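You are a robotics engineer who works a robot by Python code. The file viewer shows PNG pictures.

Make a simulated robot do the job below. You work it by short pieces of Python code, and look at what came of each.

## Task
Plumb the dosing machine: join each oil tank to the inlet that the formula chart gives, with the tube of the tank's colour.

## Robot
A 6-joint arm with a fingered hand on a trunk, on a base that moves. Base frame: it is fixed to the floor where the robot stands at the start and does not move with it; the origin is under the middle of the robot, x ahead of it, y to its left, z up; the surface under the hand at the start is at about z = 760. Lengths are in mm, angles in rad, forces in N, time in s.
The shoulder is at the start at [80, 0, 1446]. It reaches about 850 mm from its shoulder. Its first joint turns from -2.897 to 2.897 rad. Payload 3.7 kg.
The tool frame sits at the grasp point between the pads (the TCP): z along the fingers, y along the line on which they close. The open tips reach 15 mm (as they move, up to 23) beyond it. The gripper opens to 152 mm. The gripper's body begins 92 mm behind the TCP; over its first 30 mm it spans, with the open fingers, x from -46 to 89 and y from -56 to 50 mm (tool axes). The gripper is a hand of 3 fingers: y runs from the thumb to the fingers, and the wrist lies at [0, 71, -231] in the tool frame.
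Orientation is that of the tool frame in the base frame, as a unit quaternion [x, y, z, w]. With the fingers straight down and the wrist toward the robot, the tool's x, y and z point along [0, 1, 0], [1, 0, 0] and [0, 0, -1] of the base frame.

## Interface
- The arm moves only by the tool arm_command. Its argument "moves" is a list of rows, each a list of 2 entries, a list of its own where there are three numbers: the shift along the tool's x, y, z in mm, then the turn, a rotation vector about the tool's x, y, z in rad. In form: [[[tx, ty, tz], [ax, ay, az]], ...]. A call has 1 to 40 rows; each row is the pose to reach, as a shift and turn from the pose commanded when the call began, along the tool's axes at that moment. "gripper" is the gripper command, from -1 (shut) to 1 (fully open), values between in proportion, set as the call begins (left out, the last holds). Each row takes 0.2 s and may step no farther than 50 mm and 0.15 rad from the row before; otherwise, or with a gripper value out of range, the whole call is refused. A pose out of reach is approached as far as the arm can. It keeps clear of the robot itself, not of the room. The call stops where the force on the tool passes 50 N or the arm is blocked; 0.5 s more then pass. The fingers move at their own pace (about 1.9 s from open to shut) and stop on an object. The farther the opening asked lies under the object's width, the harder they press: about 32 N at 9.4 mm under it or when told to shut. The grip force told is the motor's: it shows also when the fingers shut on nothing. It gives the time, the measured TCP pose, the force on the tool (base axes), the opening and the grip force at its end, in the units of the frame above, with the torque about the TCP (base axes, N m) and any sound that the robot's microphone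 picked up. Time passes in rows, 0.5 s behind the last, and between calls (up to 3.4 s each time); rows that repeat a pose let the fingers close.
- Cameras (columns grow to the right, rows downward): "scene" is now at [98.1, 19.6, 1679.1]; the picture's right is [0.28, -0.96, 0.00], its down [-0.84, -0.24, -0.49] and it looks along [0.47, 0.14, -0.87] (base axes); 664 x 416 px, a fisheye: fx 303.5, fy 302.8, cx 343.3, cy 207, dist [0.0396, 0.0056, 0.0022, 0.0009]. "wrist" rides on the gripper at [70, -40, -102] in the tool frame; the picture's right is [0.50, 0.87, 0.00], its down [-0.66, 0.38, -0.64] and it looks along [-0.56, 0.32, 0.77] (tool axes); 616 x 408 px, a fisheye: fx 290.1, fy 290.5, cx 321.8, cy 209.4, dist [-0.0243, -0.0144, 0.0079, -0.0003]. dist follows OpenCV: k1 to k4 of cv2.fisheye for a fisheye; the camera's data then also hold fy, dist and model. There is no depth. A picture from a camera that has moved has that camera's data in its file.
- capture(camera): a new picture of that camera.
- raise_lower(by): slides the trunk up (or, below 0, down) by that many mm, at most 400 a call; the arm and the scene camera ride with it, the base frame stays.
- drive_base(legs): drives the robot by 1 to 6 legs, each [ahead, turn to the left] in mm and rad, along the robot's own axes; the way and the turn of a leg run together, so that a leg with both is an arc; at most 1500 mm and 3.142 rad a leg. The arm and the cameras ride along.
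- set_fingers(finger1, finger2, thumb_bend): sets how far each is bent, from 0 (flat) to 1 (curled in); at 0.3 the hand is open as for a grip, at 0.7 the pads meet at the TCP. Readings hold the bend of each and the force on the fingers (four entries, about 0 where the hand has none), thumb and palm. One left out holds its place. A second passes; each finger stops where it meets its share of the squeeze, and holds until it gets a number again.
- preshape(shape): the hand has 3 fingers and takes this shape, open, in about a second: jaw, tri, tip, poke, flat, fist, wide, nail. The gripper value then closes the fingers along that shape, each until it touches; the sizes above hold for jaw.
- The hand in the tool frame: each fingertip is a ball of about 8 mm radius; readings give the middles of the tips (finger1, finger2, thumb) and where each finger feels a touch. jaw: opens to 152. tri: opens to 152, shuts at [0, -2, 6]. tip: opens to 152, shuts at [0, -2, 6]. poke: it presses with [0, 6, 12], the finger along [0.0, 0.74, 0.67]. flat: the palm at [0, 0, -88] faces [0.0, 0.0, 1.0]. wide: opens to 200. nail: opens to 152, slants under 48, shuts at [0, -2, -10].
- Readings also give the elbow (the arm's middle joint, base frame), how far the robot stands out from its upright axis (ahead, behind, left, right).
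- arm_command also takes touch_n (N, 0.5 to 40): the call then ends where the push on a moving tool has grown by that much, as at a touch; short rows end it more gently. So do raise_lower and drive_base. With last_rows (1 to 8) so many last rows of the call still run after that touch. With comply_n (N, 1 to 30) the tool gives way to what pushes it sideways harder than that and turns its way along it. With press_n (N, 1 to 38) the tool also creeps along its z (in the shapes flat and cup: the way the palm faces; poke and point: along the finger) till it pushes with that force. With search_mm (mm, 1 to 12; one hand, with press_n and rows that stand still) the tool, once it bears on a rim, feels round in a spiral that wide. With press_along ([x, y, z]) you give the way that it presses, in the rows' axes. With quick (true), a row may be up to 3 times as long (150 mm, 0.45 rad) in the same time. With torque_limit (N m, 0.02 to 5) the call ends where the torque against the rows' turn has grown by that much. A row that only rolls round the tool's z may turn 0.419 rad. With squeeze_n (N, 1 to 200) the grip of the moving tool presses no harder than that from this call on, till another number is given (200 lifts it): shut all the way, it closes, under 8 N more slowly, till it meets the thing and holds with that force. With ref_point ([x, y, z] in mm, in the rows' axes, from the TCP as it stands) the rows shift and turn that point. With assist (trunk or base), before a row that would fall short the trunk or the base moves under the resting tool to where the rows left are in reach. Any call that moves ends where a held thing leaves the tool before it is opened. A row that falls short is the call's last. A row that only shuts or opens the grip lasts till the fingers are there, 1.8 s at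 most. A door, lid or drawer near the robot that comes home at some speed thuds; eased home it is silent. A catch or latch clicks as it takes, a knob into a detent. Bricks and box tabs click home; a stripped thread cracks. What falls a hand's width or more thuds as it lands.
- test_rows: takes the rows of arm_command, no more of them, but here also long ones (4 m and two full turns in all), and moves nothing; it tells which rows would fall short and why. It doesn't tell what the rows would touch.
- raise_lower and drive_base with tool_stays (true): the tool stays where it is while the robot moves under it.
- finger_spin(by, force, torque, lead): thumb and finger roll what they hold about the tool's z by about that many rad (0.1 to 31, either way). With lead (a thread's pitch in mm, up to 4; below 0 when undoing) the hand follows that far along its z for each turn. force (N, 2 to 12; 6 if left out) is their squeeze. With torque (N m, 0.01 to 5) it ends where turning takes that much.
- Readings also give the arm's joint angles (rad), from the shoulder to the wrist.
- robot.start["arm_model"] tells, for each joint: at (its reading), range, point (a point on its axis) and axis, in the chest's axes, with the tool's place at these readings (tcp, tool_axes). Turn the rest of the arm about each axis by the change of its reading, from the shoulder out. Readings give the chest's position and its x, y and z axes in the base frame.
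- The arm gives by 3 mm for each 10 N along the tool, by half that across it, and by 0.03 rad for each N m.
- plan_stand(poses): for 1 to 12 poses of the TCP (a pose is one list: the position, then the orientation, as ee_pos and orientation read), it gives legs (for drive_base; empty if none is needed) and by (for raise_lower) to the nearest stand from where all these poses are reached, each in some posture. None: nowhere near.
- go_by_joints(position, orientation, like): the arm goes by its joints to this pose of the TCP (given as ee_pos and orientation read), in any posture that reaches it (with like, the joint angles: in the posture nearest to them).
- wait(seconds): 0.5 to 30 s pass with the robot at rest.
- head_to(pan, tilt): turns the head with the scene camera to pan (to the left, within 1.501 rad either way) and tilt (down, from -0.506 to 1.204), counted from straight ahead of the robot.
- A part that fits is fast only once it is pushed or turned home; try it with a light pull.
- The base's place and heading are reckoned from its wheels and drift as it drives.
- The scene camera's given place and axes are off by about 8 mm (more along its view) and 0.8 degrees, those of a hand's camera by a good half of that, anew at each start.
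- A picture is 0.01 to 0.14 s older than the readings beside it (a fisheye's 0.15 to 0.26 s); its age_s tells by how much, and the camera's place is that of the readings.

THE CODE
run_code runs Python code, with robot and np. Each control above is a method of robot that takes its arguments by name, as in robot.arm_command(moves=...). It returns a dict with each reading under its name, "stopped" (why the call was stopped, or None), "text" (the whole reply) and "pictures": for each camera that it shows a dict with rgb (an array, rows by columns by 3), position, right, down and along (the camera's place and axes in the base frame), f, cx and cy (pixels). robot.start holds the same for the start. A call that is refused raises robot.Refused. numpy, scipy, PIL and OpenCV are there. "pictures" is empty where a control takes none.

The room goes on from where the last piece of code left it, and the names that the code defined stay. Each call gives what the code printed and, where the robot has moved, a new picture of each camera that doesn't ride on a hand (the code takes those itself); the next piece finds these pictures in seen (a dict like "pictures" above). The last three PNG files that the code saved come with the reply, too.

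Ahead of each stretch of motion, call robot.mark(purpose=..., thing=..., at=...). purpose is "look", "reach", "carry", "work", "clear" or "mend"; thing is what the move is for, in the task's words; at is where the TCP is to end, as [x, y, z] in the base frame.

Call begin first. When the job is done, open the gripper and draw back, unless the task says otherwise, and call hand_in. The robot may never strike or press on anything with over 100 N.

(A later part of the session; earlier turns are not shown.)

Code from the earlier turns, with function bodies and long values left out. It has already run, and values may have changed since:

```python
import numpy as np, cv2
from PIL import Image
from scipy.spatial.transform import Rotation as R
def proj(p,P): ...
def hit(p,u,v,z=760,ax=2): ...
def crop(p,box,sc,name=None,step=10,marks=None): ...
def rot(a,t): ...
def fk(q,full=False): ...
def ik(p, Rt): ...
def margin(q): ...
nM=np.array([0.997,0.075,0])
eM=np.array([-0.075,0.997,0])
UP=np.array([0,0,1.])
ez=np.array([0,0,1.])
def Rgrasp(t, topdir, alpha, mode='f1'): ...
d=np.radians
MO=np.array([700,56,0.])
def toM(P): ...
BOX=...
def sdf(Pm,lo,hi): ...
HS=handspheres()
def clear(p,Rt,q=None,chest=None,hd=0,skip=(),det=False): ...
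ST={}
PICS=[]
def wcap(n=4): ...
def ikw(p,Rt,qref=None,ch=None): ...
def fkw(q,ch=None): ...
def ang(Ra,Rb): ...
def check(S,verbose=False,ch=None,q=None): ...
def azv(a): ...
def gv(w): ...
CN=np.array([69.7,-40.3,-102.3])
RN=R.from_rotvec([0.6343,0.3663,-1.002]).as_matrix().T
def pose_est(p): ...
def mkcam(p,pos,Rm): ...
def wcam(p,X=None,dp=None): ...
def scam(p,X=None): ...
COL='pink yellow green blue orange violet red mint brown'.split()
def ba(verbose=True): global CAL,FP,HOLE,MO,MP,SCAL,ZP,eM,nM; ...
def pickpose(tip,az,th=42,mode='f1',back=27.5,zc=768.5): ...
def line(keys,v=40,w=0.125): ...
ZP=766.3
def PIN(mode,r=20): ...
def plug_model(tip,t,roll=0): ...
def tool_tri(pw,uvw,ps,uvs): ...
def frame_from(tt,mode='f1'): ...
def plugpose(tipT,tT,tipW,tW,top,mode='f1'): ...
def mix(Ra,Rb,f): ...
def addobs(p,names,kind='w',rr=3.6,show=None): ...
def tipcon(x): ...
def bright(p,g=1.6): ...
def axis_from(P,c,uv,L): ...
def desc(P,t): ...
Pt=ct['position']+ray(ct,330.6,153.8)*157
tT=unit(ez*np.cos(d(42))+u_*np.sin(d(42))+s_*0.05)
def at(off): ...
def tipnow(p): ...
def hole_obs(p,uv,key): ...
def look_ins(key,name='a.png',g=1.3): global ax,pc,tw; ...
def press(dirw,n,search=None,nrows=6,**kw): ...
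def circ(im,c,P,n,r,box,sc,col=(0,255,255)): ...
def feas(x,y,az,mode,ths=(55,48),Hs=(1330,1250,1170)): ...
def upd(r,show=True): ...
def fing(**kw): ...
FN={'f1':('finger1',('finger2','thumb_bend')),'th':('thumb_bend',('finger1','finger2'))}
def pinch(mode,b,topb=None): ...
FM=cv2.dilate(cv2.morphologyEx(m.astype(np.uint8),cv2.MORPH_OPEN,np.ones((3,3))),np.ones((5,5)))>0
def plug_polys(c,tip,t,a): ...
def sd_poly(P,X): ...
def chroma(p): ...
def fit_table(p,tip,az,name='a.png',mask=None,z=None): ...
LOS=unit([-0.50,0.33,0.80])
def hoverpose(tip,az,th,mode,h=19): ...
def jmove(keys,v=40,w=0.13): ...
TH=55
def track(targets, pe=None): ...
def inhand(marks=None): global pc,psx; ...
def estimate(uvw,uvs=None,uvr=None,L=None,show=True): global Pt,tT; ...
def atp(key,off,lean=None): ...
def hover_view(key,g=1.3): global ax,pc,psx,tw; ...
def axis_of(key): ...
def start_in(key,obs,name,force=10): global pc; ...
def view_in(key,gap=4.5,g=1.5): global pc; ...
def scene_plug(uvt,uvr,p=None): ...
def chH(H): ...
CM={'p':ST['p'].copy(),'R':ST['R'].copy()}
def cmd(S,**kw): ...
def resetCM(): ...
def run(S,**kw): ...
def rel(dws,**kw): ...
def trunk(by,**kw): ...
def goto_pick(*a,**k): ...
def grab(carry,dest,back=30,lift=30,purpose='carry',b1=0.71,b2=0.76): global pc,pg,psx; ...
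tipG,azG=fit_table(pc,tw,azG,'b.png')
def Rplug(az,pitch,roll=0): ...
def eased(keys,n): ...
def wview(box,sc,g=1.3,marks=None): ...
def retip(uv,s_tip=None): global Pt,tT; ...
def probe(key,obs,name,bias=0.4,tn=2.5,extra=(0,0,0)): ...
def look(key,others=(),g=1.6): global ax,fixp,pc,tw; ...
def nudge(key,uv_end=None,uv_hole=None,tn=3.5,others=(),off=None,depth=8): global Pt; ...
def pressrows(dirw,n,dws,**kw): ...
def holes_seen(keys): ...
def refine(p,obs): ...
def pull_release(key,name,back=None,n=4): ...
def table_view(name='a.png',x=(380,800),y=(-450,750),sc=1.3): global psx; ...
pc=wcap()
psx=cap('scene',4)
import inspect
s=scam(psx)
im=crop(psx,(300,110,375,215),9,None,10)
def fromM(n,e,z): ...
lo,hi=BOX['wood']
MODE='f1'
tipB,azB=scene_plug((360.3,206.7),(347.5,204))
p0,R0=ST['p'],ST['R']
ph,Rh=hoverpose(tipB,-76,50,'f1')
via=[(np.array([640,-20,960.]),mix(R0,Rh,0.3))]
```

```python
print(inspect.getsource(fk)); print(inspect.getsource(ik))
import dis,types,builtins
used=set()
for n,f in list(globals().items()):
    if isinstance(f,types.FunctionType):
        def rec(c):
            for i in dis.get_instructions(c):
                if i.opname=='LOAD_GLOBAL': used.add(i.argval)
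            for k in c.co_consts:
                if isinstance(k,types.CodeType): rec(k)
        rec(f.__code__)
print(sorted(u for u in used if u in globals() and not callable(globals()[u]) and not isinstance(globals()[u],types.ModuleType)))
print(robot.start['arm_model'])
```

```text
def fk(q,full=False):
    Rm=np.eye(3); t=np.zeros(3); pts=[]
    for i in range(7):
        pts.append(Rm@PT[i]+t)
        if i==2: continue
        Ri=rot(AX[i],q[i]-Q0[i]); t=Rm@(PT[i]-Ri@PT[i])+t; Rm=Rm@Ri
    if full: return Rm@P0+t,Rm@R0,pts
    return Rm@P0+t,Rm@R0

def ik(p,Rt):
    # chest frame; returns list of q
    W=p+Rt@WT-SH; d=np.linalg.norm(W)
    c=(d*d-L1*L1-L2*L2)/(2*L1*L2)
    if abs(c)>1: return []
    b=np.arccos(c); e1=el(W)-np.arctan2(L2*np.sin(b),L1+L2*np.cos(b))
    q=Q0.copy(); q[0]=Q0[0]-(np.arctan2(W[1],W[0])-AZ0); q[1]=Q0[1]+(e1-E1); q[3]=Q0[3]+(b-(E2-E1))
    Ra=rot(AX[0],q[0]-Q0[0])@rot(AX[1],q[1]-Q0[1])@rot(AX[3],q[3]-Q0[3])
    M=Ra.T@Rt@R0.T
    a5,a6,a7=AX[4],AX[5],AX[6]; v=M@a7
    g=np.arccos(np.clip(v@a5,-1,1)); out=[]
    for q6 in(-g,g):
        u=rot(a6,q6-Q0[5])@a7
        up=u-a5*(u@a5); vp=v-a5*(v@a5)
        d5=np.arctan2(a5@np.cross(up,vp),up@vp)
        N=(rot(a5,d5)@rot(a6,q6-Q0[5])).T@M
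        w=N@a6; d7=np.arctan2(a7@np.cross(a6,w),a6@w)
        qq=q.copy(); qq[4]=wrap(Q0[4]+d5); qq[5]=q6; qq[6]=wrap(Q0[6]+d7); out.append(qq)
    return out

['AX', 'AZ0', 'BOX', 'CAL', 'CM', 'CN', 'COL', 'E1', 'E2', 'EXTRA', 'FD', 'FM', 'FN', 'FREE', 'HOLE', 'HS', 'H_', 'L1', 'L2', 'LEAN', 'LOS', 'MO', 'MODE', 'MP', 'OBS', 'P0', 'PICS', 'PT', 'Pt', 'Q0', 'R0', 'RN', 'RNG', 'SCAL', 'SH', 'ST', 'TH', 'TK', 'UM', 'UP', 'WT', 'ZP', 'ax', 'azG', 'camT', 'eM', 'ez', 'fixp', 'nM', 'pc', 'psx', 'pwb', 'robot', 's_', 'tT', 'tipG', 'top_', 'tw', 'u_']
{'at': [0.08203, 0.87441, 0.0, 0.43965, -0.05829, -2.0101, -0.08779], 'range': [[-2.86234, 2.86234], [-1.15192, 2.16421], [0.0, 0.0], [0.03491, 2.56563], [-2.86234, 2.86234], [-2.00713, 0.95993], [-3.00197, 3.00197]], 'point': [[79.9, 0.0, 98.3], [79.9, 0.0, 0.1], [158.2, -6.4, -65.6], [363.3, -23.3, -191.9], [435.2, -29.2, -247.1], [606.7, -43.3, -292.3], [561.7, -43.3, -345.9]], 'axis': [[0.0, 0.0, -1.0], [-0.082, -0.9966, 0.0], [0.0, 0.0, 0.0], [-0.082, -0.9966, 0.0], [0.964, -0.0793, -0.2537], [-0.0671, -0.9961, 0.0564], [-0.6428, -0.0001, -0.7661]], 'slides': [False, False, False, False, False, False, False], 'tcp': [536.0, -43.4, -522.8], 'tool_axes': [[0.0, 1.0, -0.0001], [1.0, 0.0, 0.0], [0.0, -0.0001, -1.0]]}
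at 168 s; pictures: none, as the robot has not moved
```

```python
R0=R.from_matrix(np.array(robot.start['arm_model']['tool_axes']).T).as_matrix()
pf,Rf=fkw(ST['q']); print(pf-ST['p'],np.degrees(ang(Rf,ST['R'])))
ph,Rh=hoverpose(tipB,-76,50,'f1')
via=[(np.array([630,-10,960.]),mix(ST['R'],Rh,0.3))]
goto_pick('brown tube',tipB,-76,'f1',50,via=via,H=1250,dry=True)
```

```text
[ 0.318 -0.573  0.723] 0.04191305420358618
trunk drop 83 margin 0.1
rows 17 margin 0.16 clear 15.9 dq 0.17 q end [-0.614  0.582  0.     1.091 -0.646 -1.301  2.842]
0 [ 668. -101.  951.] [ 0.865  0.496  0.     1.315  1.137 -1.079  2.668] 0.33 95
1 [657. -80. 960.] [ 0.834  0.442  0.     1.486  1.057 -1.144  2.687] 0.32 109
2 [645. -58. 967.] [ 0.789  0.391  0.     1.646  0.965 -1.21   2.706] 0.3 118
3 [634. -35. 969.] [ 0.728  0.347  0.     1.787  0.855 -1.272  2.726] 0.28 124
4 [629. -15. 964.] [ 0.643  0.319  0.     1.877  0.713 -1.313  2.747] 0.25 122
5 [635.   2. 949.] [ 0.534  0.318  0.     1.879  0.546 -1.316  2.766] 0.24 108
6 [643.  25. 936.] [ 0.41   0.326  0.     1.857  0.384 -1.316  2.782] 0.22 90
7 [651.  53. 923.] [ 0.28   0.341  0.     1.815  0.232 -1.315  2.796] 0.21 72
8 [657.  83. 912.] [ 0.153  0.361  0.     1.757  0.094 -1.314  2.807] 0.2 57
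9 [661. 114. 903.] [ 0.031  0.384  0.     1.687 -0.033 -1.313  2.816] 0.19 44
10 [663. 145. 895.] [-0.085  0.411  0.     1.607 -0.148 -1.312  2.823] 0.18 33
11 [662. 176. 889.] [-0.193  0.44   0.     1.521 -0.254 -1.31   2.828] 0.17 24
12 [659. 205. 885.] [-0.296  0.47   0.     1.431 -0.351 -1.308  2.833] 0.17 19
13 [654. 234. 882.] [-0.393  0.501  0.     1.337 -0.442 -1.306  2.836] 0.17 16
14 [648. 262. 882.] [-0.485  0.533  0.     1.24  -0.527 -1.304  2.839] 0.16 26
15 [640. 289. 882.] [-0.572  0.565  0.     1.141 -0.607 -1.302  2.841] 0.16 51
16 [636. 302. 883.] [-0.614  0.582  0.     1.091 -0.646 -1.301  2.842] 0.16 54
rows 17 margin 0.16 clear 15.9 dq 0.17 q end [-0.614  0.582  0.     1.091 -0.646 -1.301  2.842]
at 168 s; pictures: none, as the robot has not moved
```

```python
def plugged(key):
    m=toM(HOLE[key])
    if key in COL: BOX['p_'+key]=([-9,m[1]-9,872],[22,m[1]+9,940])
    else: BOX['p_%d'%key]=([15,m[1]-8,927],[60,m[1]+8,943])
plugged('orange'); plugged('mint')
def cl(p,Rt): 
    D=clear(p,Rt,det=True); k=sorted(D,key=lambda k:D[k][0])[:3]; return {x:(float(D[x][0]),D[x][1]) for x in k}
print(cl(ph,Rh),ph)
pp,Rp=pickpose(tipB,-76,50,'f1',30,769.8); print(cl(pp,Rp),pp)
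for dx in([0,0,25],[0,-5,22],[-3,-8,22]): print(dx,cl(pp+dx,Rp))
print(Rp@LOS)
```

```text
{'wood': (-9.0, 13), 'table': (35.0, 5), 'plate': (43.9, 10)} [635.65  302.273 800.639]
{'wood': (3.8, 13), 'table': (16.0, 5), 'plate': (34.4, 10)} [624.736 287.563 781.639]
[0, 0, 25] {'wood': (3.8, 13), 'table': (41.0, 5), 'plate': (41.6, 10)}
[0, -5, 22] {'wood': (6.4, 13), 'plate': (37.3, 10), 'table': (38.0, 5)}
[-3, -8, 22] {'wood': (10.7, 13), 'plate': (37.9, 10), 'table': (38.0, 5)}
[-0.414 -0.557 -0.72 ]
at 168 s; pictures: none, as the robot has not moved
```

```python
ims=[]
pw0=PICS[-1]
for dx in([-3,-6,20],[-3,0,25],[-3,10,40],[-30,-5,22]):
    pt=pp+dx; c=mkcam(pw0,pt+Rp@(CN+CAL[:3]),Rp@RN@R.from_rotvec(CAL[3:6]).as_matrix())
    im=np.where(FM[...,None],80,200).astype(np.uint8).repeat(3,2).copy()
    for PP in plug_polys(c,np.r_[tipB[:2],ZP],azv(-84),np.cross(UP,azv(-84))): cv2.polylines(im,[PP.round().astype(np.int32)],True,(255,0,255),1)
    ims.append(im[90:290,220:420]); print(dx,cl(pt,Rp))
Image.fromarray(cv2.resize(np.hstack(ims),None,fx=2,fy=2)).save('a.png')
```

```text
[-3, -6, 20] {'wood': (9.4, 13), 'table': (36.0, 5), 'plate': (38.0, 10)}
[-3, 0, 25] {'wood': (6.6, 13), 'table': (41.0, 5), 'plate': (43.5, 10)}
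[-3, 10, 40] {'wood': (5.1, 12), 'tanks': (55.1, 0), 'table': (56.0, 5)}
[-30, -5, 22] {'wood': (34.0, 13), 'table': (38.0, 5), 'plate': (61.3, 10)}
at 168 s; pictures: a.png
```

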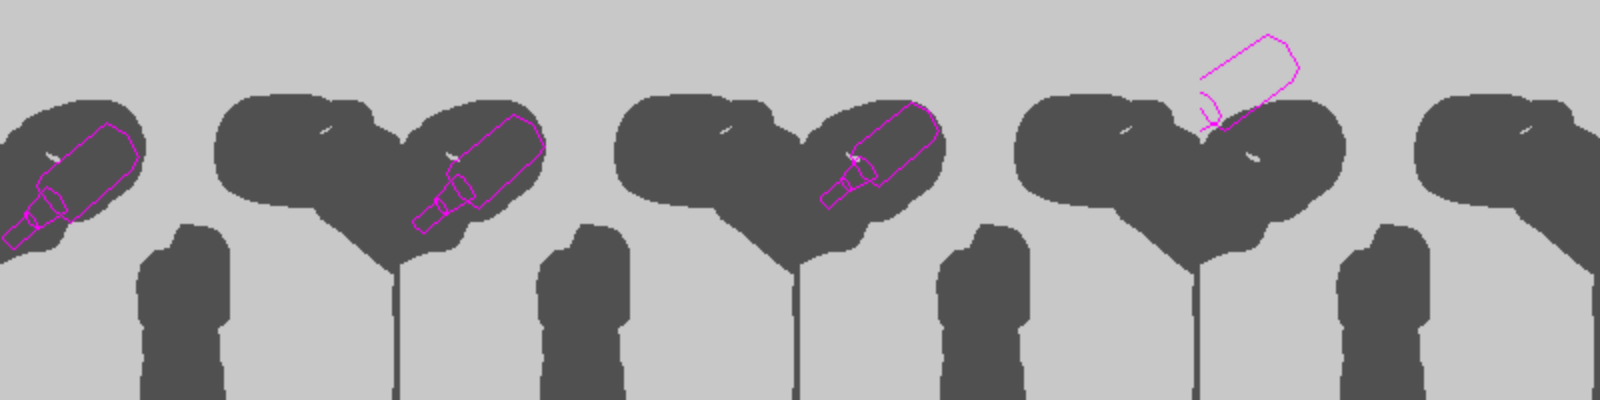

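```python
ims=[]
for dx in([0,-45,22],[-8,-35,20],[-15,-25,20],[-25,-20,20]):
    pt=pp+dx; c=mkcam(pw0,pt+Rp@(CN+CAL[:3]),Rp@RN@R.from_rotvec(CAL[3:6]).as_matrix())
    im=np.where(FM[...,None],80,200).astype(np.uint8).repeat(3,2).copy()
    for PP in plug_polys(c,np.r_[tipB[:2],ZP],azv(-84),np.cross(UP,azv(-84))): cv2.polylines(im,[PP.round().astype(np.int32)],True,(255,0,255),1)
    ims.append(im[60:260,180:380]); print(dx,cl(pt,Rp))
Image.fromarray(cv2.resize(np.hstack(ims),None,fx=2,fy=2)).save('a.png')
```

```text
[0, -45, 22] {'plate': (28.7, 11), 'tanks': (28.9, 11), 'wood': (29.5, 24)}
[-8, -35, 20] {'wood': (27.5, 14), 'plate': (34.3, 11), 'table': (36.0, 5)}
[-15, -25, 20] {'wood': (26.7, 14), 'table': (36.0, 5), 'plate': (42.4, 10)}
[-25, -20, 20] {'wood': (34.0, 14), 'table': (36.0, 5), 'plate': (52.3, 10)}
at 168 s; pictures: a.png
```

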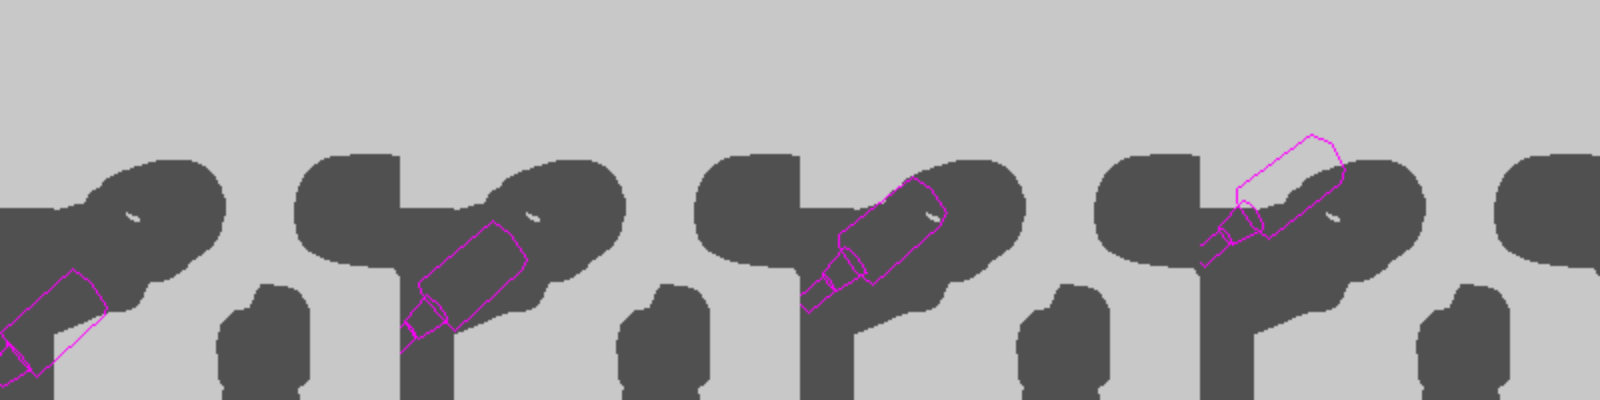

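```python
def goto_pick(name,tip,az,mode,th=55,via=(),lift=45,H=None,purpose='reach',dry=False,hov=None,paz=None,w=24):
    global tipG,azG,TH,MODE,pc
    ph,Rh=hoverpose(tip,az,th,mode); H0=ST['ch'][2]; pk=pickpose(tip,az,th,mode,30,769.8)[0]
    if hov is not None: ph=pk+hov
    def mg(H):
        qs=[ikw(x,Rh,None,chH(H)) for x in(ph,pk)]
        return -1 if any(q is None for q in qs) else min(min(margin(q),q[3]-0.35) for q in qs)
    if H is None:
        Hs=sorted(np.arange(H0-320,H0+1,20),key=lambda h:abs(h-H0)); bm=max(mg(h) for h in Hs); H=[h for h in Hs if mg(h)>=min(0.15,bm-0.03)][0]
    D=H0-H; print('trunk drop',round(D),'margin',round(mg(H),2),'hover',cl(ph,Rh),'pick',cl(pk,Rh))
    via=list(via); qref=ST['q']
    for k in via: qref=np.array(k) if len(k)==7 else ikw(k[0],k[1],qref)
    qe=ikw(ph+[0,0,D],Rh); keys=via+([ikw(ph+[0,0,max(D,lift)],Rh,qe)] if D<lift-10 else [])+[qe]
    S=jmove(keys)
    if not check(S) or dry: check(S,True); return
    TH=th; MODE=mode
    robot.mark(purpose=purpose,thing=name,at=pk.round().tolist())
    run(S,gripper=gv(w))
    if D>5: upd(robot.raise_lower(by=-float(D)))
    resetCM() if np.linalg.norm(CM['p']-ST['p'])>8 else None
    pc=wcap(); tipG,azG=fit_table(pc,tip,az if paz is None else paz)
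goto_pick('brown tube',tipB,-76,'f1',50,via=via,H=1250,hov=[-33,3,24],paz=-84)
Image.fromarray(bright(pc,1.6)['rgb']).save('b.png')
```

```text
trunk drop 83 margin 0.15 hover {'wood': (35.2, 12), 'table': (40.0, 5), 'plate': (67.7, 10)} pick {'wood': (3.8, 13), 'table': (16.0, 5), 'plate': (34.4, 10)}
rows 17 margin 0.2 clear 36.7 dq 0.17 q end [-0.656  0.439  0.     1.36  -0.644 -1.426  2.799]
p[592.2, 291.4, 889.0] F[0.4, 0.1, -0.6] ff[0.0, 0.0, 0.0]
p[592.7, 291.6, 807.6] F[0.0, -0.2, 0.3] ff[0.1, 0.0, 0.0]
plug [629.7 260.4 766.5] az -85.7 moved [-1.9  0.6]
at 173 s; pictures: scene, a.png, b.png
```

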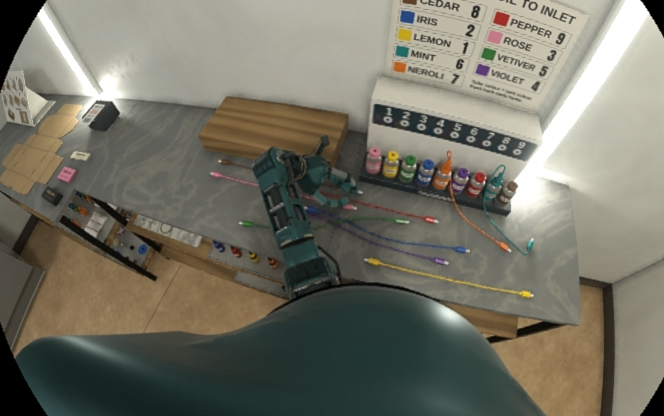

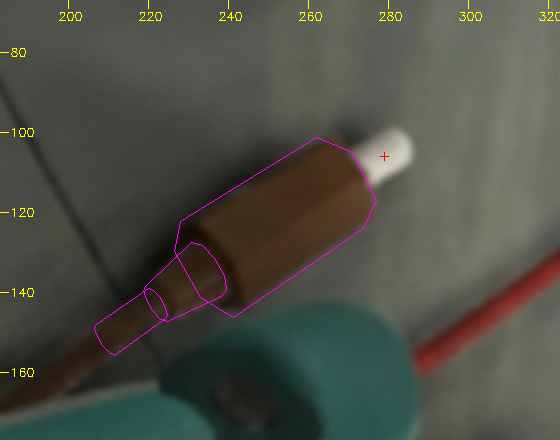

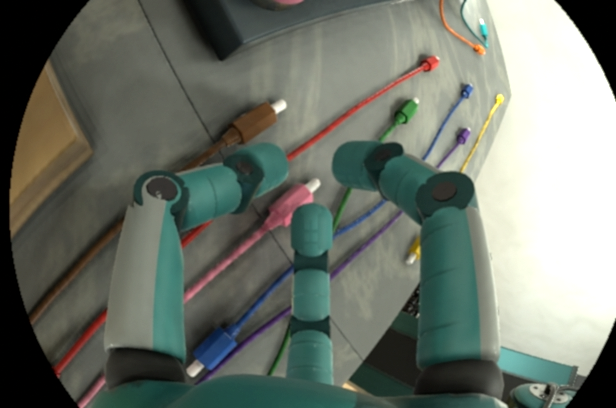

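```python
c=wcam(pc); box=(0,40,130,260)
im=crop(bright(pc,1.8),box,4,None,20)
lo,hi=BOX['wood']
for (a,b) in [((lo[0],lo[1],760),(lo[0],lo[1],830)),((lo[0],lo[1],830),(lo[0],lo[1]+100,830)),((lo[0],lo[1],830),(50,lo[1],830)),((lo[0],lo[1],760),(lo[0],lo[1]+100,760)),((lo[0],lo[1],760),(50,lo[1],760))]:
    PP=np.array([fromM(*(np.array(a)+(np.array(b)-np.array(a))*k)) for k in np.linspace(0,1,10)])
    cv2.polylines(im,[((proj(c,PP)-box[:2])*4).round().astype(np.int32)],False,(255,0,255),1)
Image.fromarray(im).save('a.png'); print(toM(hit(c,92,151,760)))
```

```text
[-32.533 305.12  760.   ]
at 173 s; pictures: a.png
```

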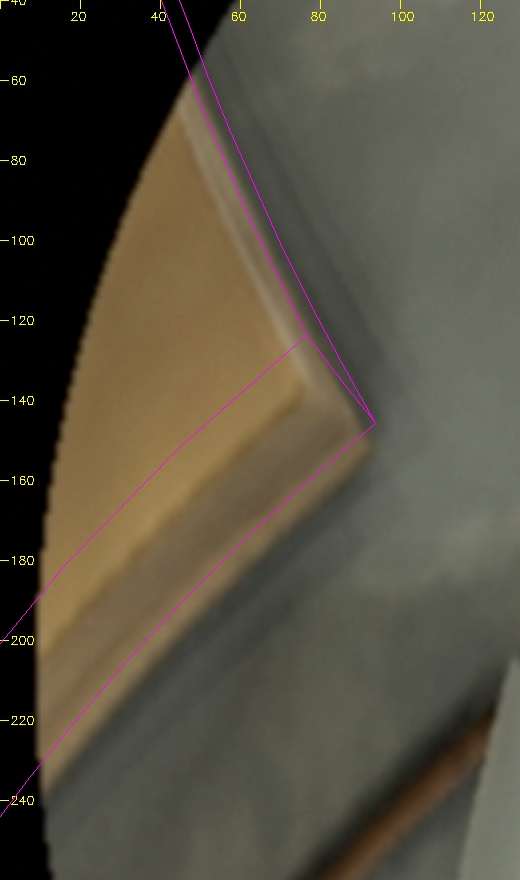

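```python
print(toM(hit(c,77,135,830)),toM(hit(c,77,135,820)))
BOX['wood']=([-34,304,760],[200,740,830])
cpin=tipG-azv(azG)*30
for az in(-78,-76,-74):
    for th in(50,45):
        pp,Rp=pickpose(cpin+azv(az)*30,az,th,'f1',28.8,769.5); print(az,th,cl(pp,Rp),round(margin(ikw(pp,Rp,ST['q'])),2))
print(ST['tips'],ST['r'].get('bends'),[k for k in ST['r']])
```

```text
[-33.561 304.287 830.   ] [-31.773 304.78  820.   ]
-78 50 {'wood': (-2.8, 14), 'table': (15.7, 5), 'plate': (31.2, 10)} 0.11
-78 45 {'wood': (-3.4, 14), 'table': (17.5, 5), 'plate': (30.1, 10)} 0.16
-76 50 {'wood': (-1.4, 13), 'table': (15.7, 5), 'plate': (32.1, 10)} 0.15
-76 45 {'wood': (-0.9, 14), 'table': (17.5, 5), 'plate': (31.0, 10)} 0.19
-74 50 {'wood': (0.0, 13), 'table': (15.7, 5), 'plate': (33.1, 10)} 0.19
-74 45 {'wood': (1.2, 13), 'table': (17.5, 5), 'plate': (31.9, 10)} 0.23
[[ 17.9   9.8   5.9]
 [-16.8  10.7   5.5]
 [  0.2 -20.9   6. ]] None ['stopped', 'text', 'clock', 'ee_pos', 'orientation', 'wrist_force', 'torque', 'width', 'gripper_force', 'shape', 'bend', 'finger forces', 'fingertips', 'joint angles', 'elbow', 'trunk travel left (down, up)', 'robot x, y, heading', 'stands out', 'chest position', 'chest axes', 'head pan, tilt', 'pictures']
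at 173 s; pictures: none, as the robot has not moved
```

```python
def pick2(cpin,az,th,mode,roll=0,lat=0,zc=769.5):
    t=azv(az); Rt=rot(t,d(roll))@Rgrasp(t,UP,d(90-th),mode); c_=np.r_[cpin[:2],zc+14.5*abs(np.sin(d(roll)))]+np.cross(UP,t)*lat
    return c_-Rt@PIN(mode),Rt
cpin=tipG-azv(azG)*28.8
for az,th,roll,lat in[(-80,50,4,-3),(-79,45,3,-3),(-80,42,3,-3),(-82,40,3,-3),(-84,36,2,-3),(-80,48,-4,-3),(-79,48,5,-3)]:
    pp,Rp=pick2(cpin,az,th,'f1',roll,lat); print(az,th,roll,lat,cl(pp,Rp),round(margin(ikw(pp,Rp,ST['q'])),2),((ST['tips']@Rp.T+pp)[1:]).round(1).tolist())
print(cpin)
```

```text
-80 50 4 -3 {'wood': (0.9, 14), 'table': (15.3, 5), 'plate': (32.8, 10)} 0.04 [[607.1, 285.8, 770.5], [642.4, 292.3, 771.9]]
-79 45 3 -3 {'wood': (1.3, 14), 'table': (17.2, 5), 'plate': (32.1, 10)} 0.11 [[607.2, 285.3, 770.6], [642.3, 292.6, 771.4]]
-80 42 3 -3 {'wood': (0.1, 14), 'table': (18.1, 5), 'plate': (31.2, 10)} 0.12 [[607.1, 285.6, 770.6], [642.4, 292.3, 771.4]]
-82 40 3 -3 {'wood': (-1.1, 14), 'table': (18.8, 5), 'plate': (30.0, 10)} 0.09 [[607.0, 286.3, 770.6], [642.5, 291.8, 771.4]]
-84 36 2 -3 {'wood': (1.1, 14), 'table': (20.0, 5), 'plate': (28.1, 10)} 0.09 [[607.0, 286.9, 770.7], [642.6, 291.3, 770.9]]
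-80 48 -4 -3 {'wood': (-5.7, 14), 'table': (16.0, 10), 'plate': (31.0, 10)} 0.13 [[607.3, 285.8, 773.0], [642.4, 292.3, 769.4]]
-79 48 5 -3 {'wood': (3.1, 14), 'table': (15.9, 5), 'plate': (33.2, 10)} 0.07 [[607.2, 285.4, 770.5], [642.3, 292.6, 772.5]]
[627.546 289.159 766.454]
at 173 s; pictures: none, as the robot has not moved
```

```python
def descend(p,Rt):
    t0,Ra=pose_est(pc); CM['p']=0.5*(CM['p']+t0); h=t0[2]-p[2]
    lat=np.linalg.norm((t0-p)[:2]); zt=8 if lat<26 else 12
    T=([(t0+(p+[0,0,zt]-t0)*k,mix(Ra,Rt,k)) for k in(.3,.6,.85,1)] if h>10 else [])+[(p+[0,0,z],Rt) for z in((8,) if zt>8 else ())+(5,2.5,1,0,-1,-2,-3,-4) if z<h]
    r=cmd(T,touch_n=2); print('down err',(ST['p']-p).round(1),r.get('touch')); return r
pp,Rp=pick2(cpin,-77,46,'f1',4,-1.5); print(cl(pp,Rp),margin(ikw(pp,Rp,ST['q'])))
r=descend(pp,Rp); print(r['torque'],((ST['tips']@ST['R'].T+ST['p'])).round(1).tolist())
pg=wcap(2); Image.fromarray(bright(pg,1.6)['rgb']).save('b.png')
```

```text
{'wood': (3.2, 13), 'table': (16.7, 5), 'plate': (32.5, 10)} 0.133511682711271
p[625.7, 284.9, 783.7] F[0.1, -0.7, 0.3] ff[0.0, 0.0, 0.3] STOP in row 9: the force on the tool changed by as much as was aske
down err [-0.1 -1.5  1.5] None
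[-0.03, 0.03, 0.02] [[629.6, 266.9, 794.3], [608.7, 283.4, 772.1], [642.8, 292.0, 774.2]]
at 176 s; pictures: scene, b.png
```

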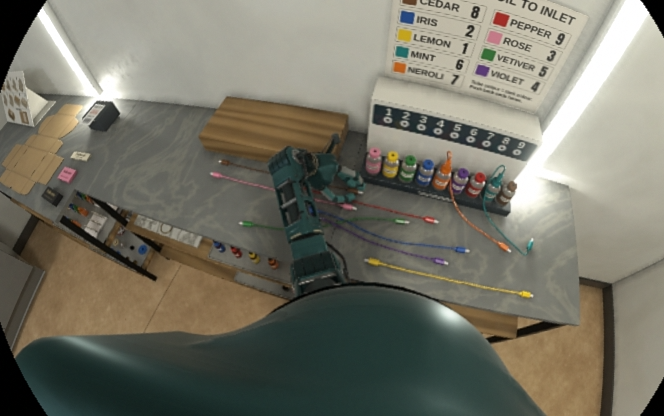

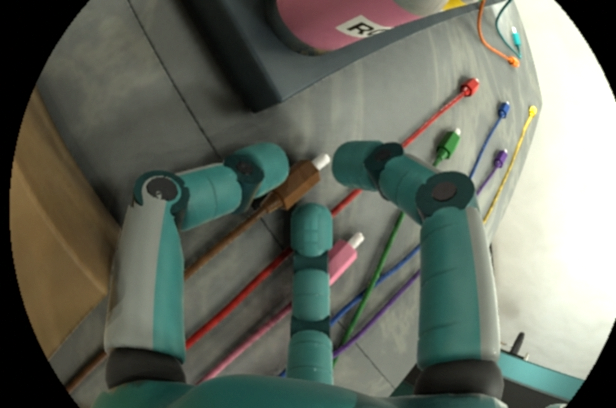

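```python
t0,Ra=pose_est(pg); C_=HS[:,:3]@Ra.T+t0; Pm=toM(C_); dd=sdf(Pm,*BOX['wood'])-HS[:,3]
for i in np.argsort(dd)[:6]: print(i,HS[i],Pm[i].round(),dd[i].round(1))
print((ST['tips']@Ra.T+t0).round(1),ST['r']['text'][-600:])
c=wcam(pg); corner=fromM(-34,304,830); print('corner in tool',(Ra.T@(corner-t0)).round(1),proj(c,corner))
tp,az_=fit_table(pg,tipG,azG)
crop(bright(pg,1.8),(60,200,200,400),4,'b.png',20,proj(c,corner))
```

```text
14 [  0. -43. -78.  10.] [-47. 306. 824.] 3.2
13 [  0. -44. -60.  10.] [-44. 294. 812.] 3.9
24 [  -0.  -38. -100.   12.] [-55. 319. 841.] 11.4
12 [  0. -44. -43.  10.] [-41. 282. 800.] 13.2
25 [  19.     -32.909 -100.      12.   ] [-49. 307. 855.] 17.0
23 [ -19.     -32.909 -100.      12.   ] [-69. 327. 830.] 23.1
[[629.9 267.2 794. ]
 [608.9 283.7 771.8]
 [643.  292.3 773.9]] [0.3, -20.1, 5.2]]
joint angles: [-0.586, 0.464, 0.0, 1.253, -0.616, -1.258, 2.862]
elbow: [312.0, 242.8, 963.1]
joints allow a turn about the tool's z of: [0.0, -1.745]
trunk travel left (down, up): [-610.0, 230.0]
robot x, y, heading: [84.9, 129.8, 0.071]
stands out: [628.0, 268.0, 305.0, 304.0]
chest position: [87.3, 128.8, 1249.6]
chest axes: [[0.9977, 0.0672, 0.0001], [-0.0672, 0.9977, 0.0], [-0.0001, 0.0, 1.0]]
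head pan, tilt: [0.281, 1.061]
stopped in row 9: the force on the tool changed by as much as was asked; the commanded pose now lies on the row's line, as far along as the tool got
corner in tool [ 12.  -51.2 -78.3] [111.231 288.846]
plug [629.4 261.  766.5] az -85.9 moved [-0.3  0.6]
at 176 s; pictures: a.png, b.png
```

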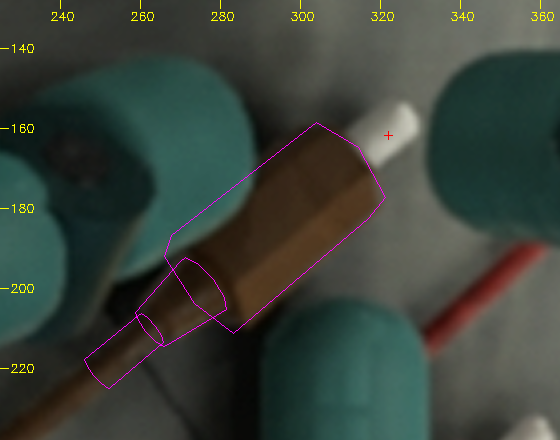

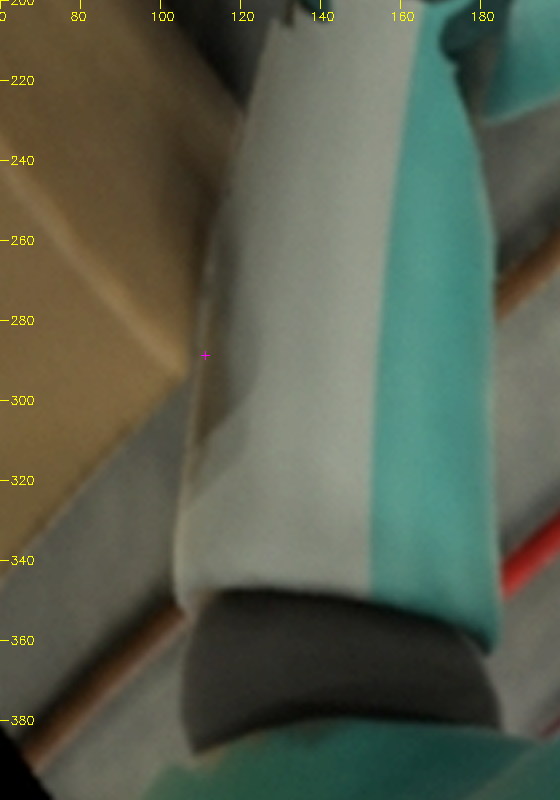

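```python
cp2=np.array([626.2,286.8])
pp,Rp=pick2(cp2,-76,43,'f1',4,0); print(cl(pp,Rp),(ST['tips']@Rp.T+pp).round(1).tolist())
CM['p']=0.5*(CM['p']+t0)
r=cmd([(pp+[0,0,z],Rp) for z in(2,0.8,0,-0.8,-1.6,-2.4)],touch_n=2)
pg=wcap(2); t0,Ra=pose_est(pg); print((ST['tips']@Ra.T+t0).round(1).tolist()); Image.fromarray(bright(pg,1.6)['rgb']).save('b.png')
```

```text
{'wood': (4.4, 14), 'table': (17.7, 5), 'plate': (31.0, 10)} [[630.5, 265.4, 791.7], [609.0, 282.6, 770.6], [642.9, 291.7, 772.8]]
p[626.2, 282.8, 781.7] F[-0.1, -0.3, 1.1] ff[0.1, 0.6, 0.1] STOP in row 6: the force on the tool changed by as much as was aske
[[630.4, 265.2, 791.2], [609.0, 282.5, 770.1], [643.8, 291.0, 771.2]]
at 178 s; pictures: scene, b.png
```

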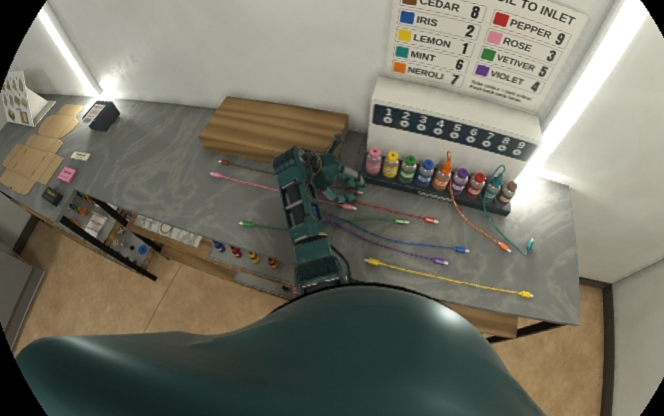

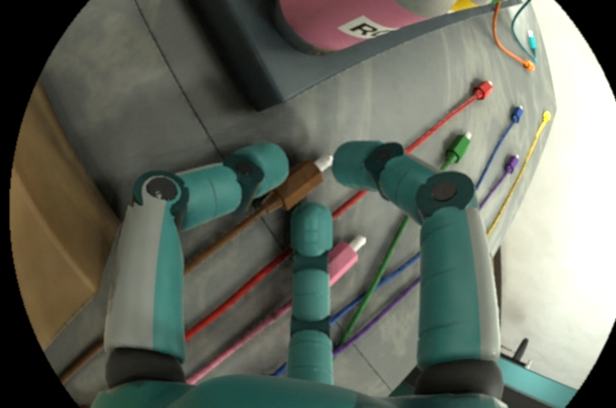

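```python
def take(carry,dest,lift=30,purpose='carry',b1=0.71,b2=0.76,dxy=(0,0)):
    global pg
    pinch(MODE,b1,0.62); pg=wcap(2)
    robot.mark(purpose=purpose,thing=carry,at=np.round(dest).tolist())
    rel([[dxy[0]*k*k,dxy[1]*k*k,lift*k] for k in(.17,.45,.8,1)]); print('tips',ST['tips'].tolist())
    pinch(MODE,b2); print('tips',ST['tips'].tolist(),ST['r'].get('touch'))
    inhand()
take('brown tube to the brown tank',HOLE['brown']+[0,0,25],dxy=(-4,-6))
```

```text
p[626.5, 283.8, 783.6] F[0.4, 2.3, 5.3] ff[0.0, 14.5, 10.3]
p[620.9, 278.2, 810.5] F[-0.4, 0.2, -0.6] ff[0.1, 0.0, 0.0] STOP in row 4: the held thing left the tool; the commanded pose is 
tips [[20.8, 12.3, 6.6], [-7.4, 4.8, 7.0], [-0.3, -8.0, 5.7]]
p[620.9, 278.3, 810.6] F[0.5, 0.1, 0.2] ff[0.1, 0.0, 0.0]
tips [[20.8, 12.3, 6.6], [-7.2, 3.5, 4.1], [-0.2, -5.4, 2.9]] None
at 182 s; pictures: scene, a.png
```

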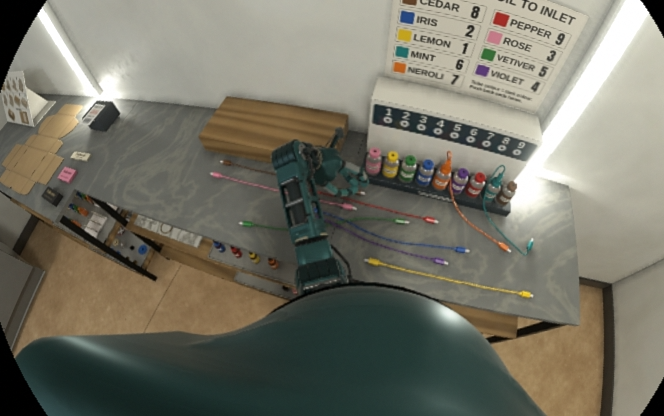

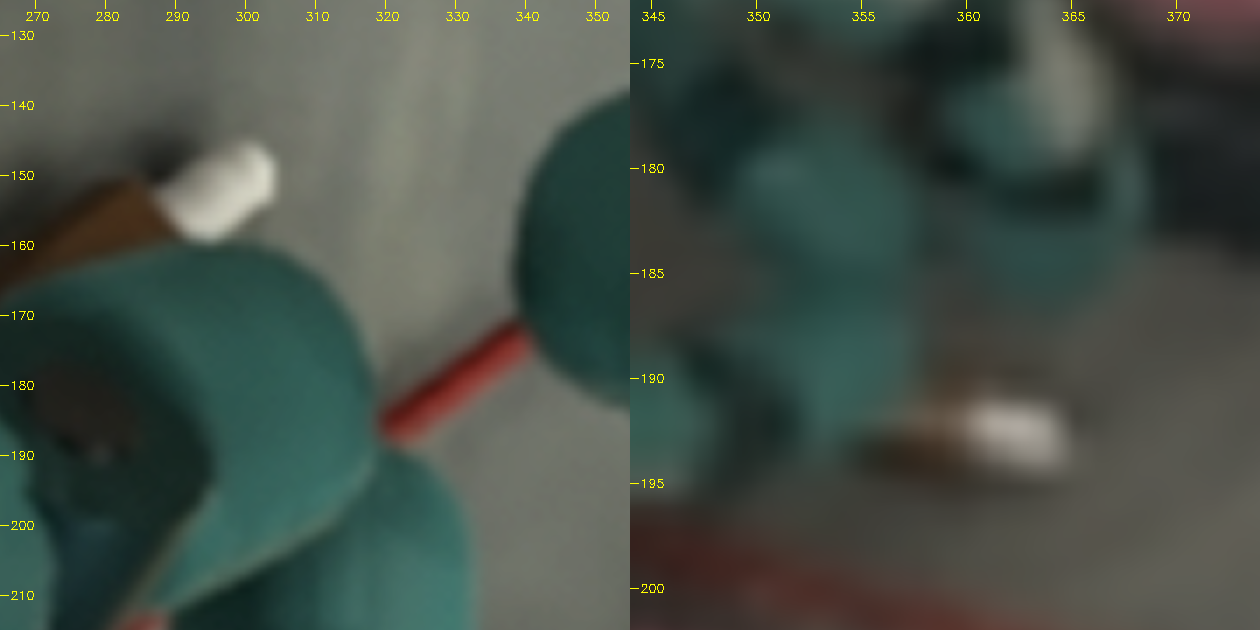

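```python
for i,p_ in enumerate(PICS):
    t_,Ra=pose_est(p_); W=p_['tips']@Ra.T+t_
    if W[1:,2].min()<778: print(i,W[1:].round(1).tolist(),p_['tips'][1:].tolist(),'th',round(np.degrees(np.arccos(-Ra[2,2]))))
box=(240,120,370,240)
Image.fromarray(np.hstack([crop(bright(pg,1.6),box,6),crop(bright(pc,1.6),box,6)])).save('a.png')
print(len(PICS))
```

```text
4 [[657.8, -286.3, 771.8], [697.7, -281.5, 772.4]] [[-20.0, 11.1, 7.0], [0.1, -23.7, 6.1]] th 42
5 [[667.7, -288.5, 774.9], [689.5, -287.4, 770.5]] [[-9.0, 4.5, 7.1], [0.2, -15.4, 11.2]] th 42
9 [[656.6, -286.6, 773.9], [694.1, -281.4, 774.9]] [[-18.3, 10.9, 7.2], [0.4, -22.0, 5.6]] th 42
10 [[660.2, -285.7, 773.7], [694.1, -282.0, 773.3]] [[-16.6, 10.0, 6.0], [-0.2, -19.8, 6.1]] th 55
11 [[660.8, -285.4, 770.0], [694.6, -281.6, 769.6]] [[-16.6, 10.0, 6.0], [-0.2, -19.8, 6.1]] th 55
12 [[667.4, -288.0, 772.2], [690.8, -284.6, 770.1]] [[-9.6, 6.1, 8.6], [0.1, -15.5, 9.1]] th 55
38 [[583.6, -288.0, 778.5], [599.6, -295.5, 775.4]] [[-7.2, 4.6, 3.3], [0.2, -11.4, 6.6]] th 56
40 [[571.8, -283.5, 774.2], [608.4, -296.6, 772.9]] [[-18.7, 11.7, 5.1], [0.1, -22.4, 6.1]] th 55
41 [[579.7, -294.6, 773.7], [599.4, -298.2, 773.2]] [[-8.9, 5.7, 7.7], [0.3, -12.1, 7.4]] th 55
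54 [[608.9, 283.7, 771.8], [643.0, 292.3, 773.9]] [[-16.8, 10.7, 5.5], [0.3, -20.1, 5.2]] th 46
55 [[609.0, 282.5, 770.1], [643.8, 291.0, 771.2]] [[-16.8, 10.7, 5.5], [0.3, -20.8, 6.7]] th 43
56 [[614.0, 280.5, 769.7], [631.0, 284.3, 780.1]] [[-14.7, 8.4, 10.3], [0.0, -4.1, 4.0]] th 43
58
at 182 s; pictures: a.png
```

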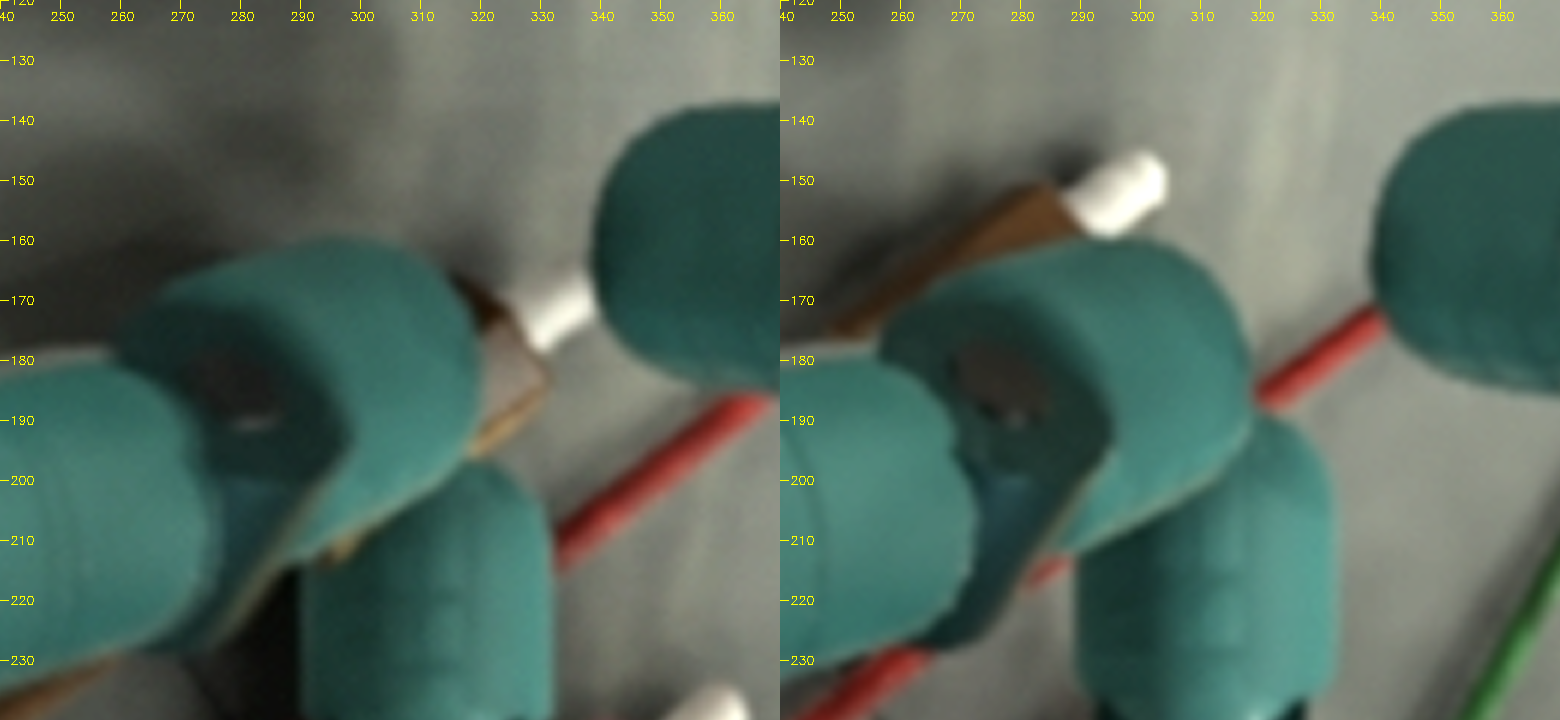

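```python
c=wcam(pc); tipB=hit(c,298,152,ZP); print(tipB)
robot.mark(purpose='mend',thing='brown tube',at=[624,283,781])
pinch('f1',0.63)
pc=wcap(); print(ST['tips'])
Image.fromarray(bright(pc,1.6)['rgb']).save('b.png')
box=(200,110,340,250); im=crop(bright(pc,1.6),box,5); c=wcam(pc)
for PP in plug_polys(c,tipB,azv(-83),np.cross(UP,azv(-83))): cv2.polylines(im,[((PP-box[:2])*5).round().astype(np.int32)],True,(255,0,255),1)
Image.fromarray(im).save('a.png')
```

```text
[630.356 253.509 766.454]
p[620.9, 278.3, 810.6] F[-0.9, 0.5, -0.4] ff[0.0, 0.0, 0.1]
[[ 20.8  12.3   6.6]
 [-19.3  10.9   6. ]
 [  1.2 -22.1   5.7]]
at 183 s; pictures: scene, b.png, a.png
```

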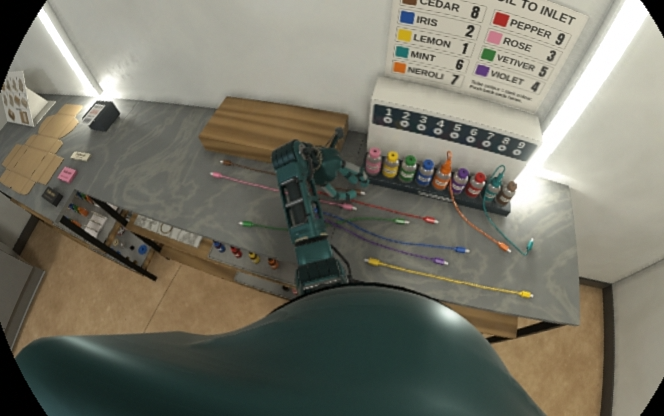

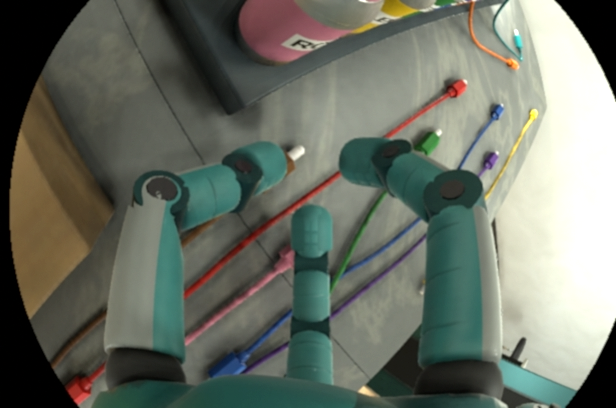

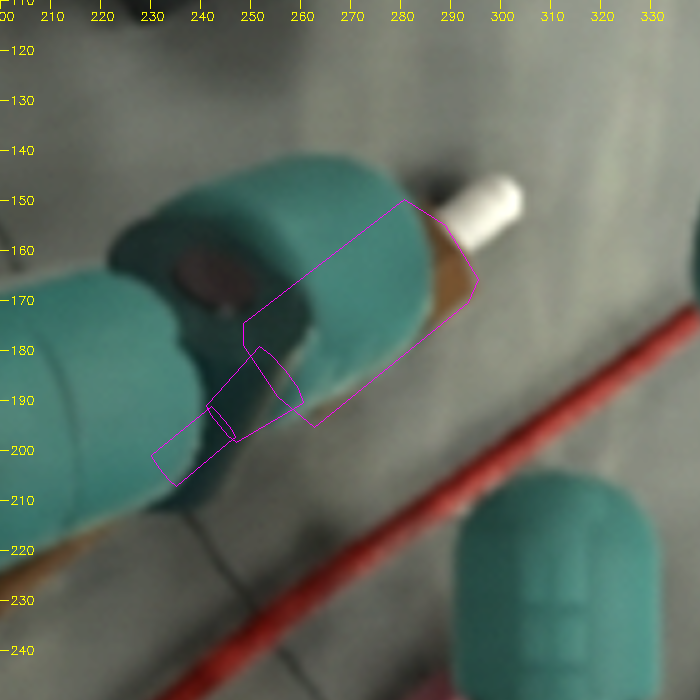

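```python
for i,p_ in enumerate(PICS):
    T_=p_['tips']; dd=np.linalg.norm(T_[1]-T_[2])
    if dd<30: print(i,round(dd,1),T_[1:].tolist(),'z',p_['tp'][2])
T_=PICS[49]['tips']
for k in(1,2):
    v=T_[k]-Pt; v=v-tT*(v@tT); print(np.linalg.norm(v),v)
ims=[]
for i in(12,13,41,42): ims.append(crop(bright(PICS[i],1.3),(250,125,360,235),4))
Image.fromarray(np.hstack(ims)).save('a.png')
```

```text
5 22.3 [[-9.0, 4.5, 7.1], [0.2, -15.4, 11.2]] z 784.2
6 19.0 [[-9.0, 4.5, 7.1], [0.0, -12.0, 10.0]] z 810.5
7 19.0 [[-9.0, 4.5, 7.1], [0.0, -12.0, 10.0]] z 810.4
8 18.2 [[-10.0, 6.8, 7.9], [0.4, -7.9, 5.6]] z 810.4
12 23.7 [[-9.6, 6.1, 8.6], [0.1, -15.5, 9.1]] z 781.4
13 20.3 [[-8.7, 5.0, 7.9], [0.7, -12.9, 9.6]] z 808.6
14 19.3 [[-11.7, 6.7, 6.9], [0.1, -8.3, 4.2]] z 808.8
15 19.3 [[-11.7, 6.7, 6.9], [0.1, -8.3, 4.2]] z 1158.7
16 19.6 [[-11.7, 6.7, 6.9], [0.8, -8.3, 5.3]] z 1158.5
17 19.6 [[-11.7, 6.7, 6.9], [0.8, -8.3, 5.3]] z 1158.5
18 19.7 [[-11.2, 7.2, 7.5], [0.8, -8.3, 5.3]] z 941.9
19 19.7 [[-11.2, 7.2, 7.5], [0.8, -8.3, 5.3]] z 911.7
20 19.7 [[-11.2, 7.2, 7.5], [0.8, -8.3, 5.3]] z 904.4
21 19.7 [[-11.2, 7.2, 7.5], [0.8, -8.3, 5.3]] z 903.6
22 19.1 [[-11.2, 7.2, 7.5], [0.5, -7.6, 4.4]] z 899.2
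23 19.1 [[-11.2, 7.2, 7.5], [0.5, -7.6, 4.4]] z 893.1
24 19.1 [[-11.2, 7.2, 7.5], [0.5, -7.6, 4.4]] z 893.5
25 19.1 [[-11.2, 7.2, 7.5], [0.5, -7.6, 4.4]] z 893.5
27 13.3 [[-7.2, 4.6, 5.4], [0.2, -6.5, 5.6]] z 904.8
28 24.0 [[-17.0, 10.1, 8.1], [0.3, -6.3, 5.7]] z 889.9
29 24.3 [[-17.0, 10.1, 8.1], [0.4, -6.7, 5.6]] z 890.7
32 21.5 [[-10.9, 6.4, 5.1], [0.3, -11.9, 6.4]] z 811.7
33 20.8 [[-10.9, 6.4, 5.1], [0.3, -11.1, 6.0]] z 1175.7
34 20.8 [[-10.9, 6.4, 5.1], [0.3, -11.1, 6.0]] z 913.5
35 11.6 [[-4.2, 1.7, 1.2], [-0.5, -8.5, 5.4]] z 903.5
36 11.6 [[-4.2, 1.7, 1.2], [-0.5, -8.5, 5.4]] z 903.5
38 17.9 [[-7.2, 4.6, 3.3], [0.2, -11.4, 6.6]] z 783.7
39 19.6 [[-9.2, 5.5, 3.5], [0.2, -11.4, 6.6]] z 812.3
41 20.0 [[-8.9, 5.7, 7.7], [0.3, -12.1, 7.4]] z 782.2
42 18.1 [[-11.1, 7.2, 7.3], [-0.1, -6.7, 3.7]] z 812.1
43 16.9 [[-10.6, 5.7, 8.2], [-0.1, -6.7, 3.7]] z 1300.1
44 16.9 [[-10.6, 5.7, 8.2], [-0.1, -6.7, 3.7]] z 1300.1
45 16.9 [[-10.6, 5.7, 8.2], [-0.1, -6.7, 3.7]] z 1300.1
46 16.9 [[-10.6, 5.7, 8.2], [-0.1, -6.7, 3.7]] z 913.4
47 16.9 [[-10.6, 5.7, 8.2], [-0.1, -6.7, 3.7]] z 913.2
48 16.9 [[-10.6, 5.7, 8.2], [-0.1, -6.7, 3.7]] z 901.3
49 16.9 [[-10.6, 5.7, 8.2], [-0.1, -6.7, 3.7]] z 897.1
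50 17.9 [[-10.5, 7.5, 7.0], [-0.1, -6.7, 3.7]] z 892.6
51 17.9 [[-11.8, 6.3, 7.3], [-0.1, -6.7, 3.7]] z 885.8
56 20.3 [[-14.7, 8.4, 10.3], [0.0, -4.1, 4.0]] z 783.6
57 11.4 [[-7.2, 3.5, 4.1], [-0.2, -5.4, 2.9]] z 810.6
8.321234086265466 [-2.772  7.601 -1.946]
11.092442425116994 [ 8.451 -4.349 -5.719]
at 183 s; pictures: a.png
```

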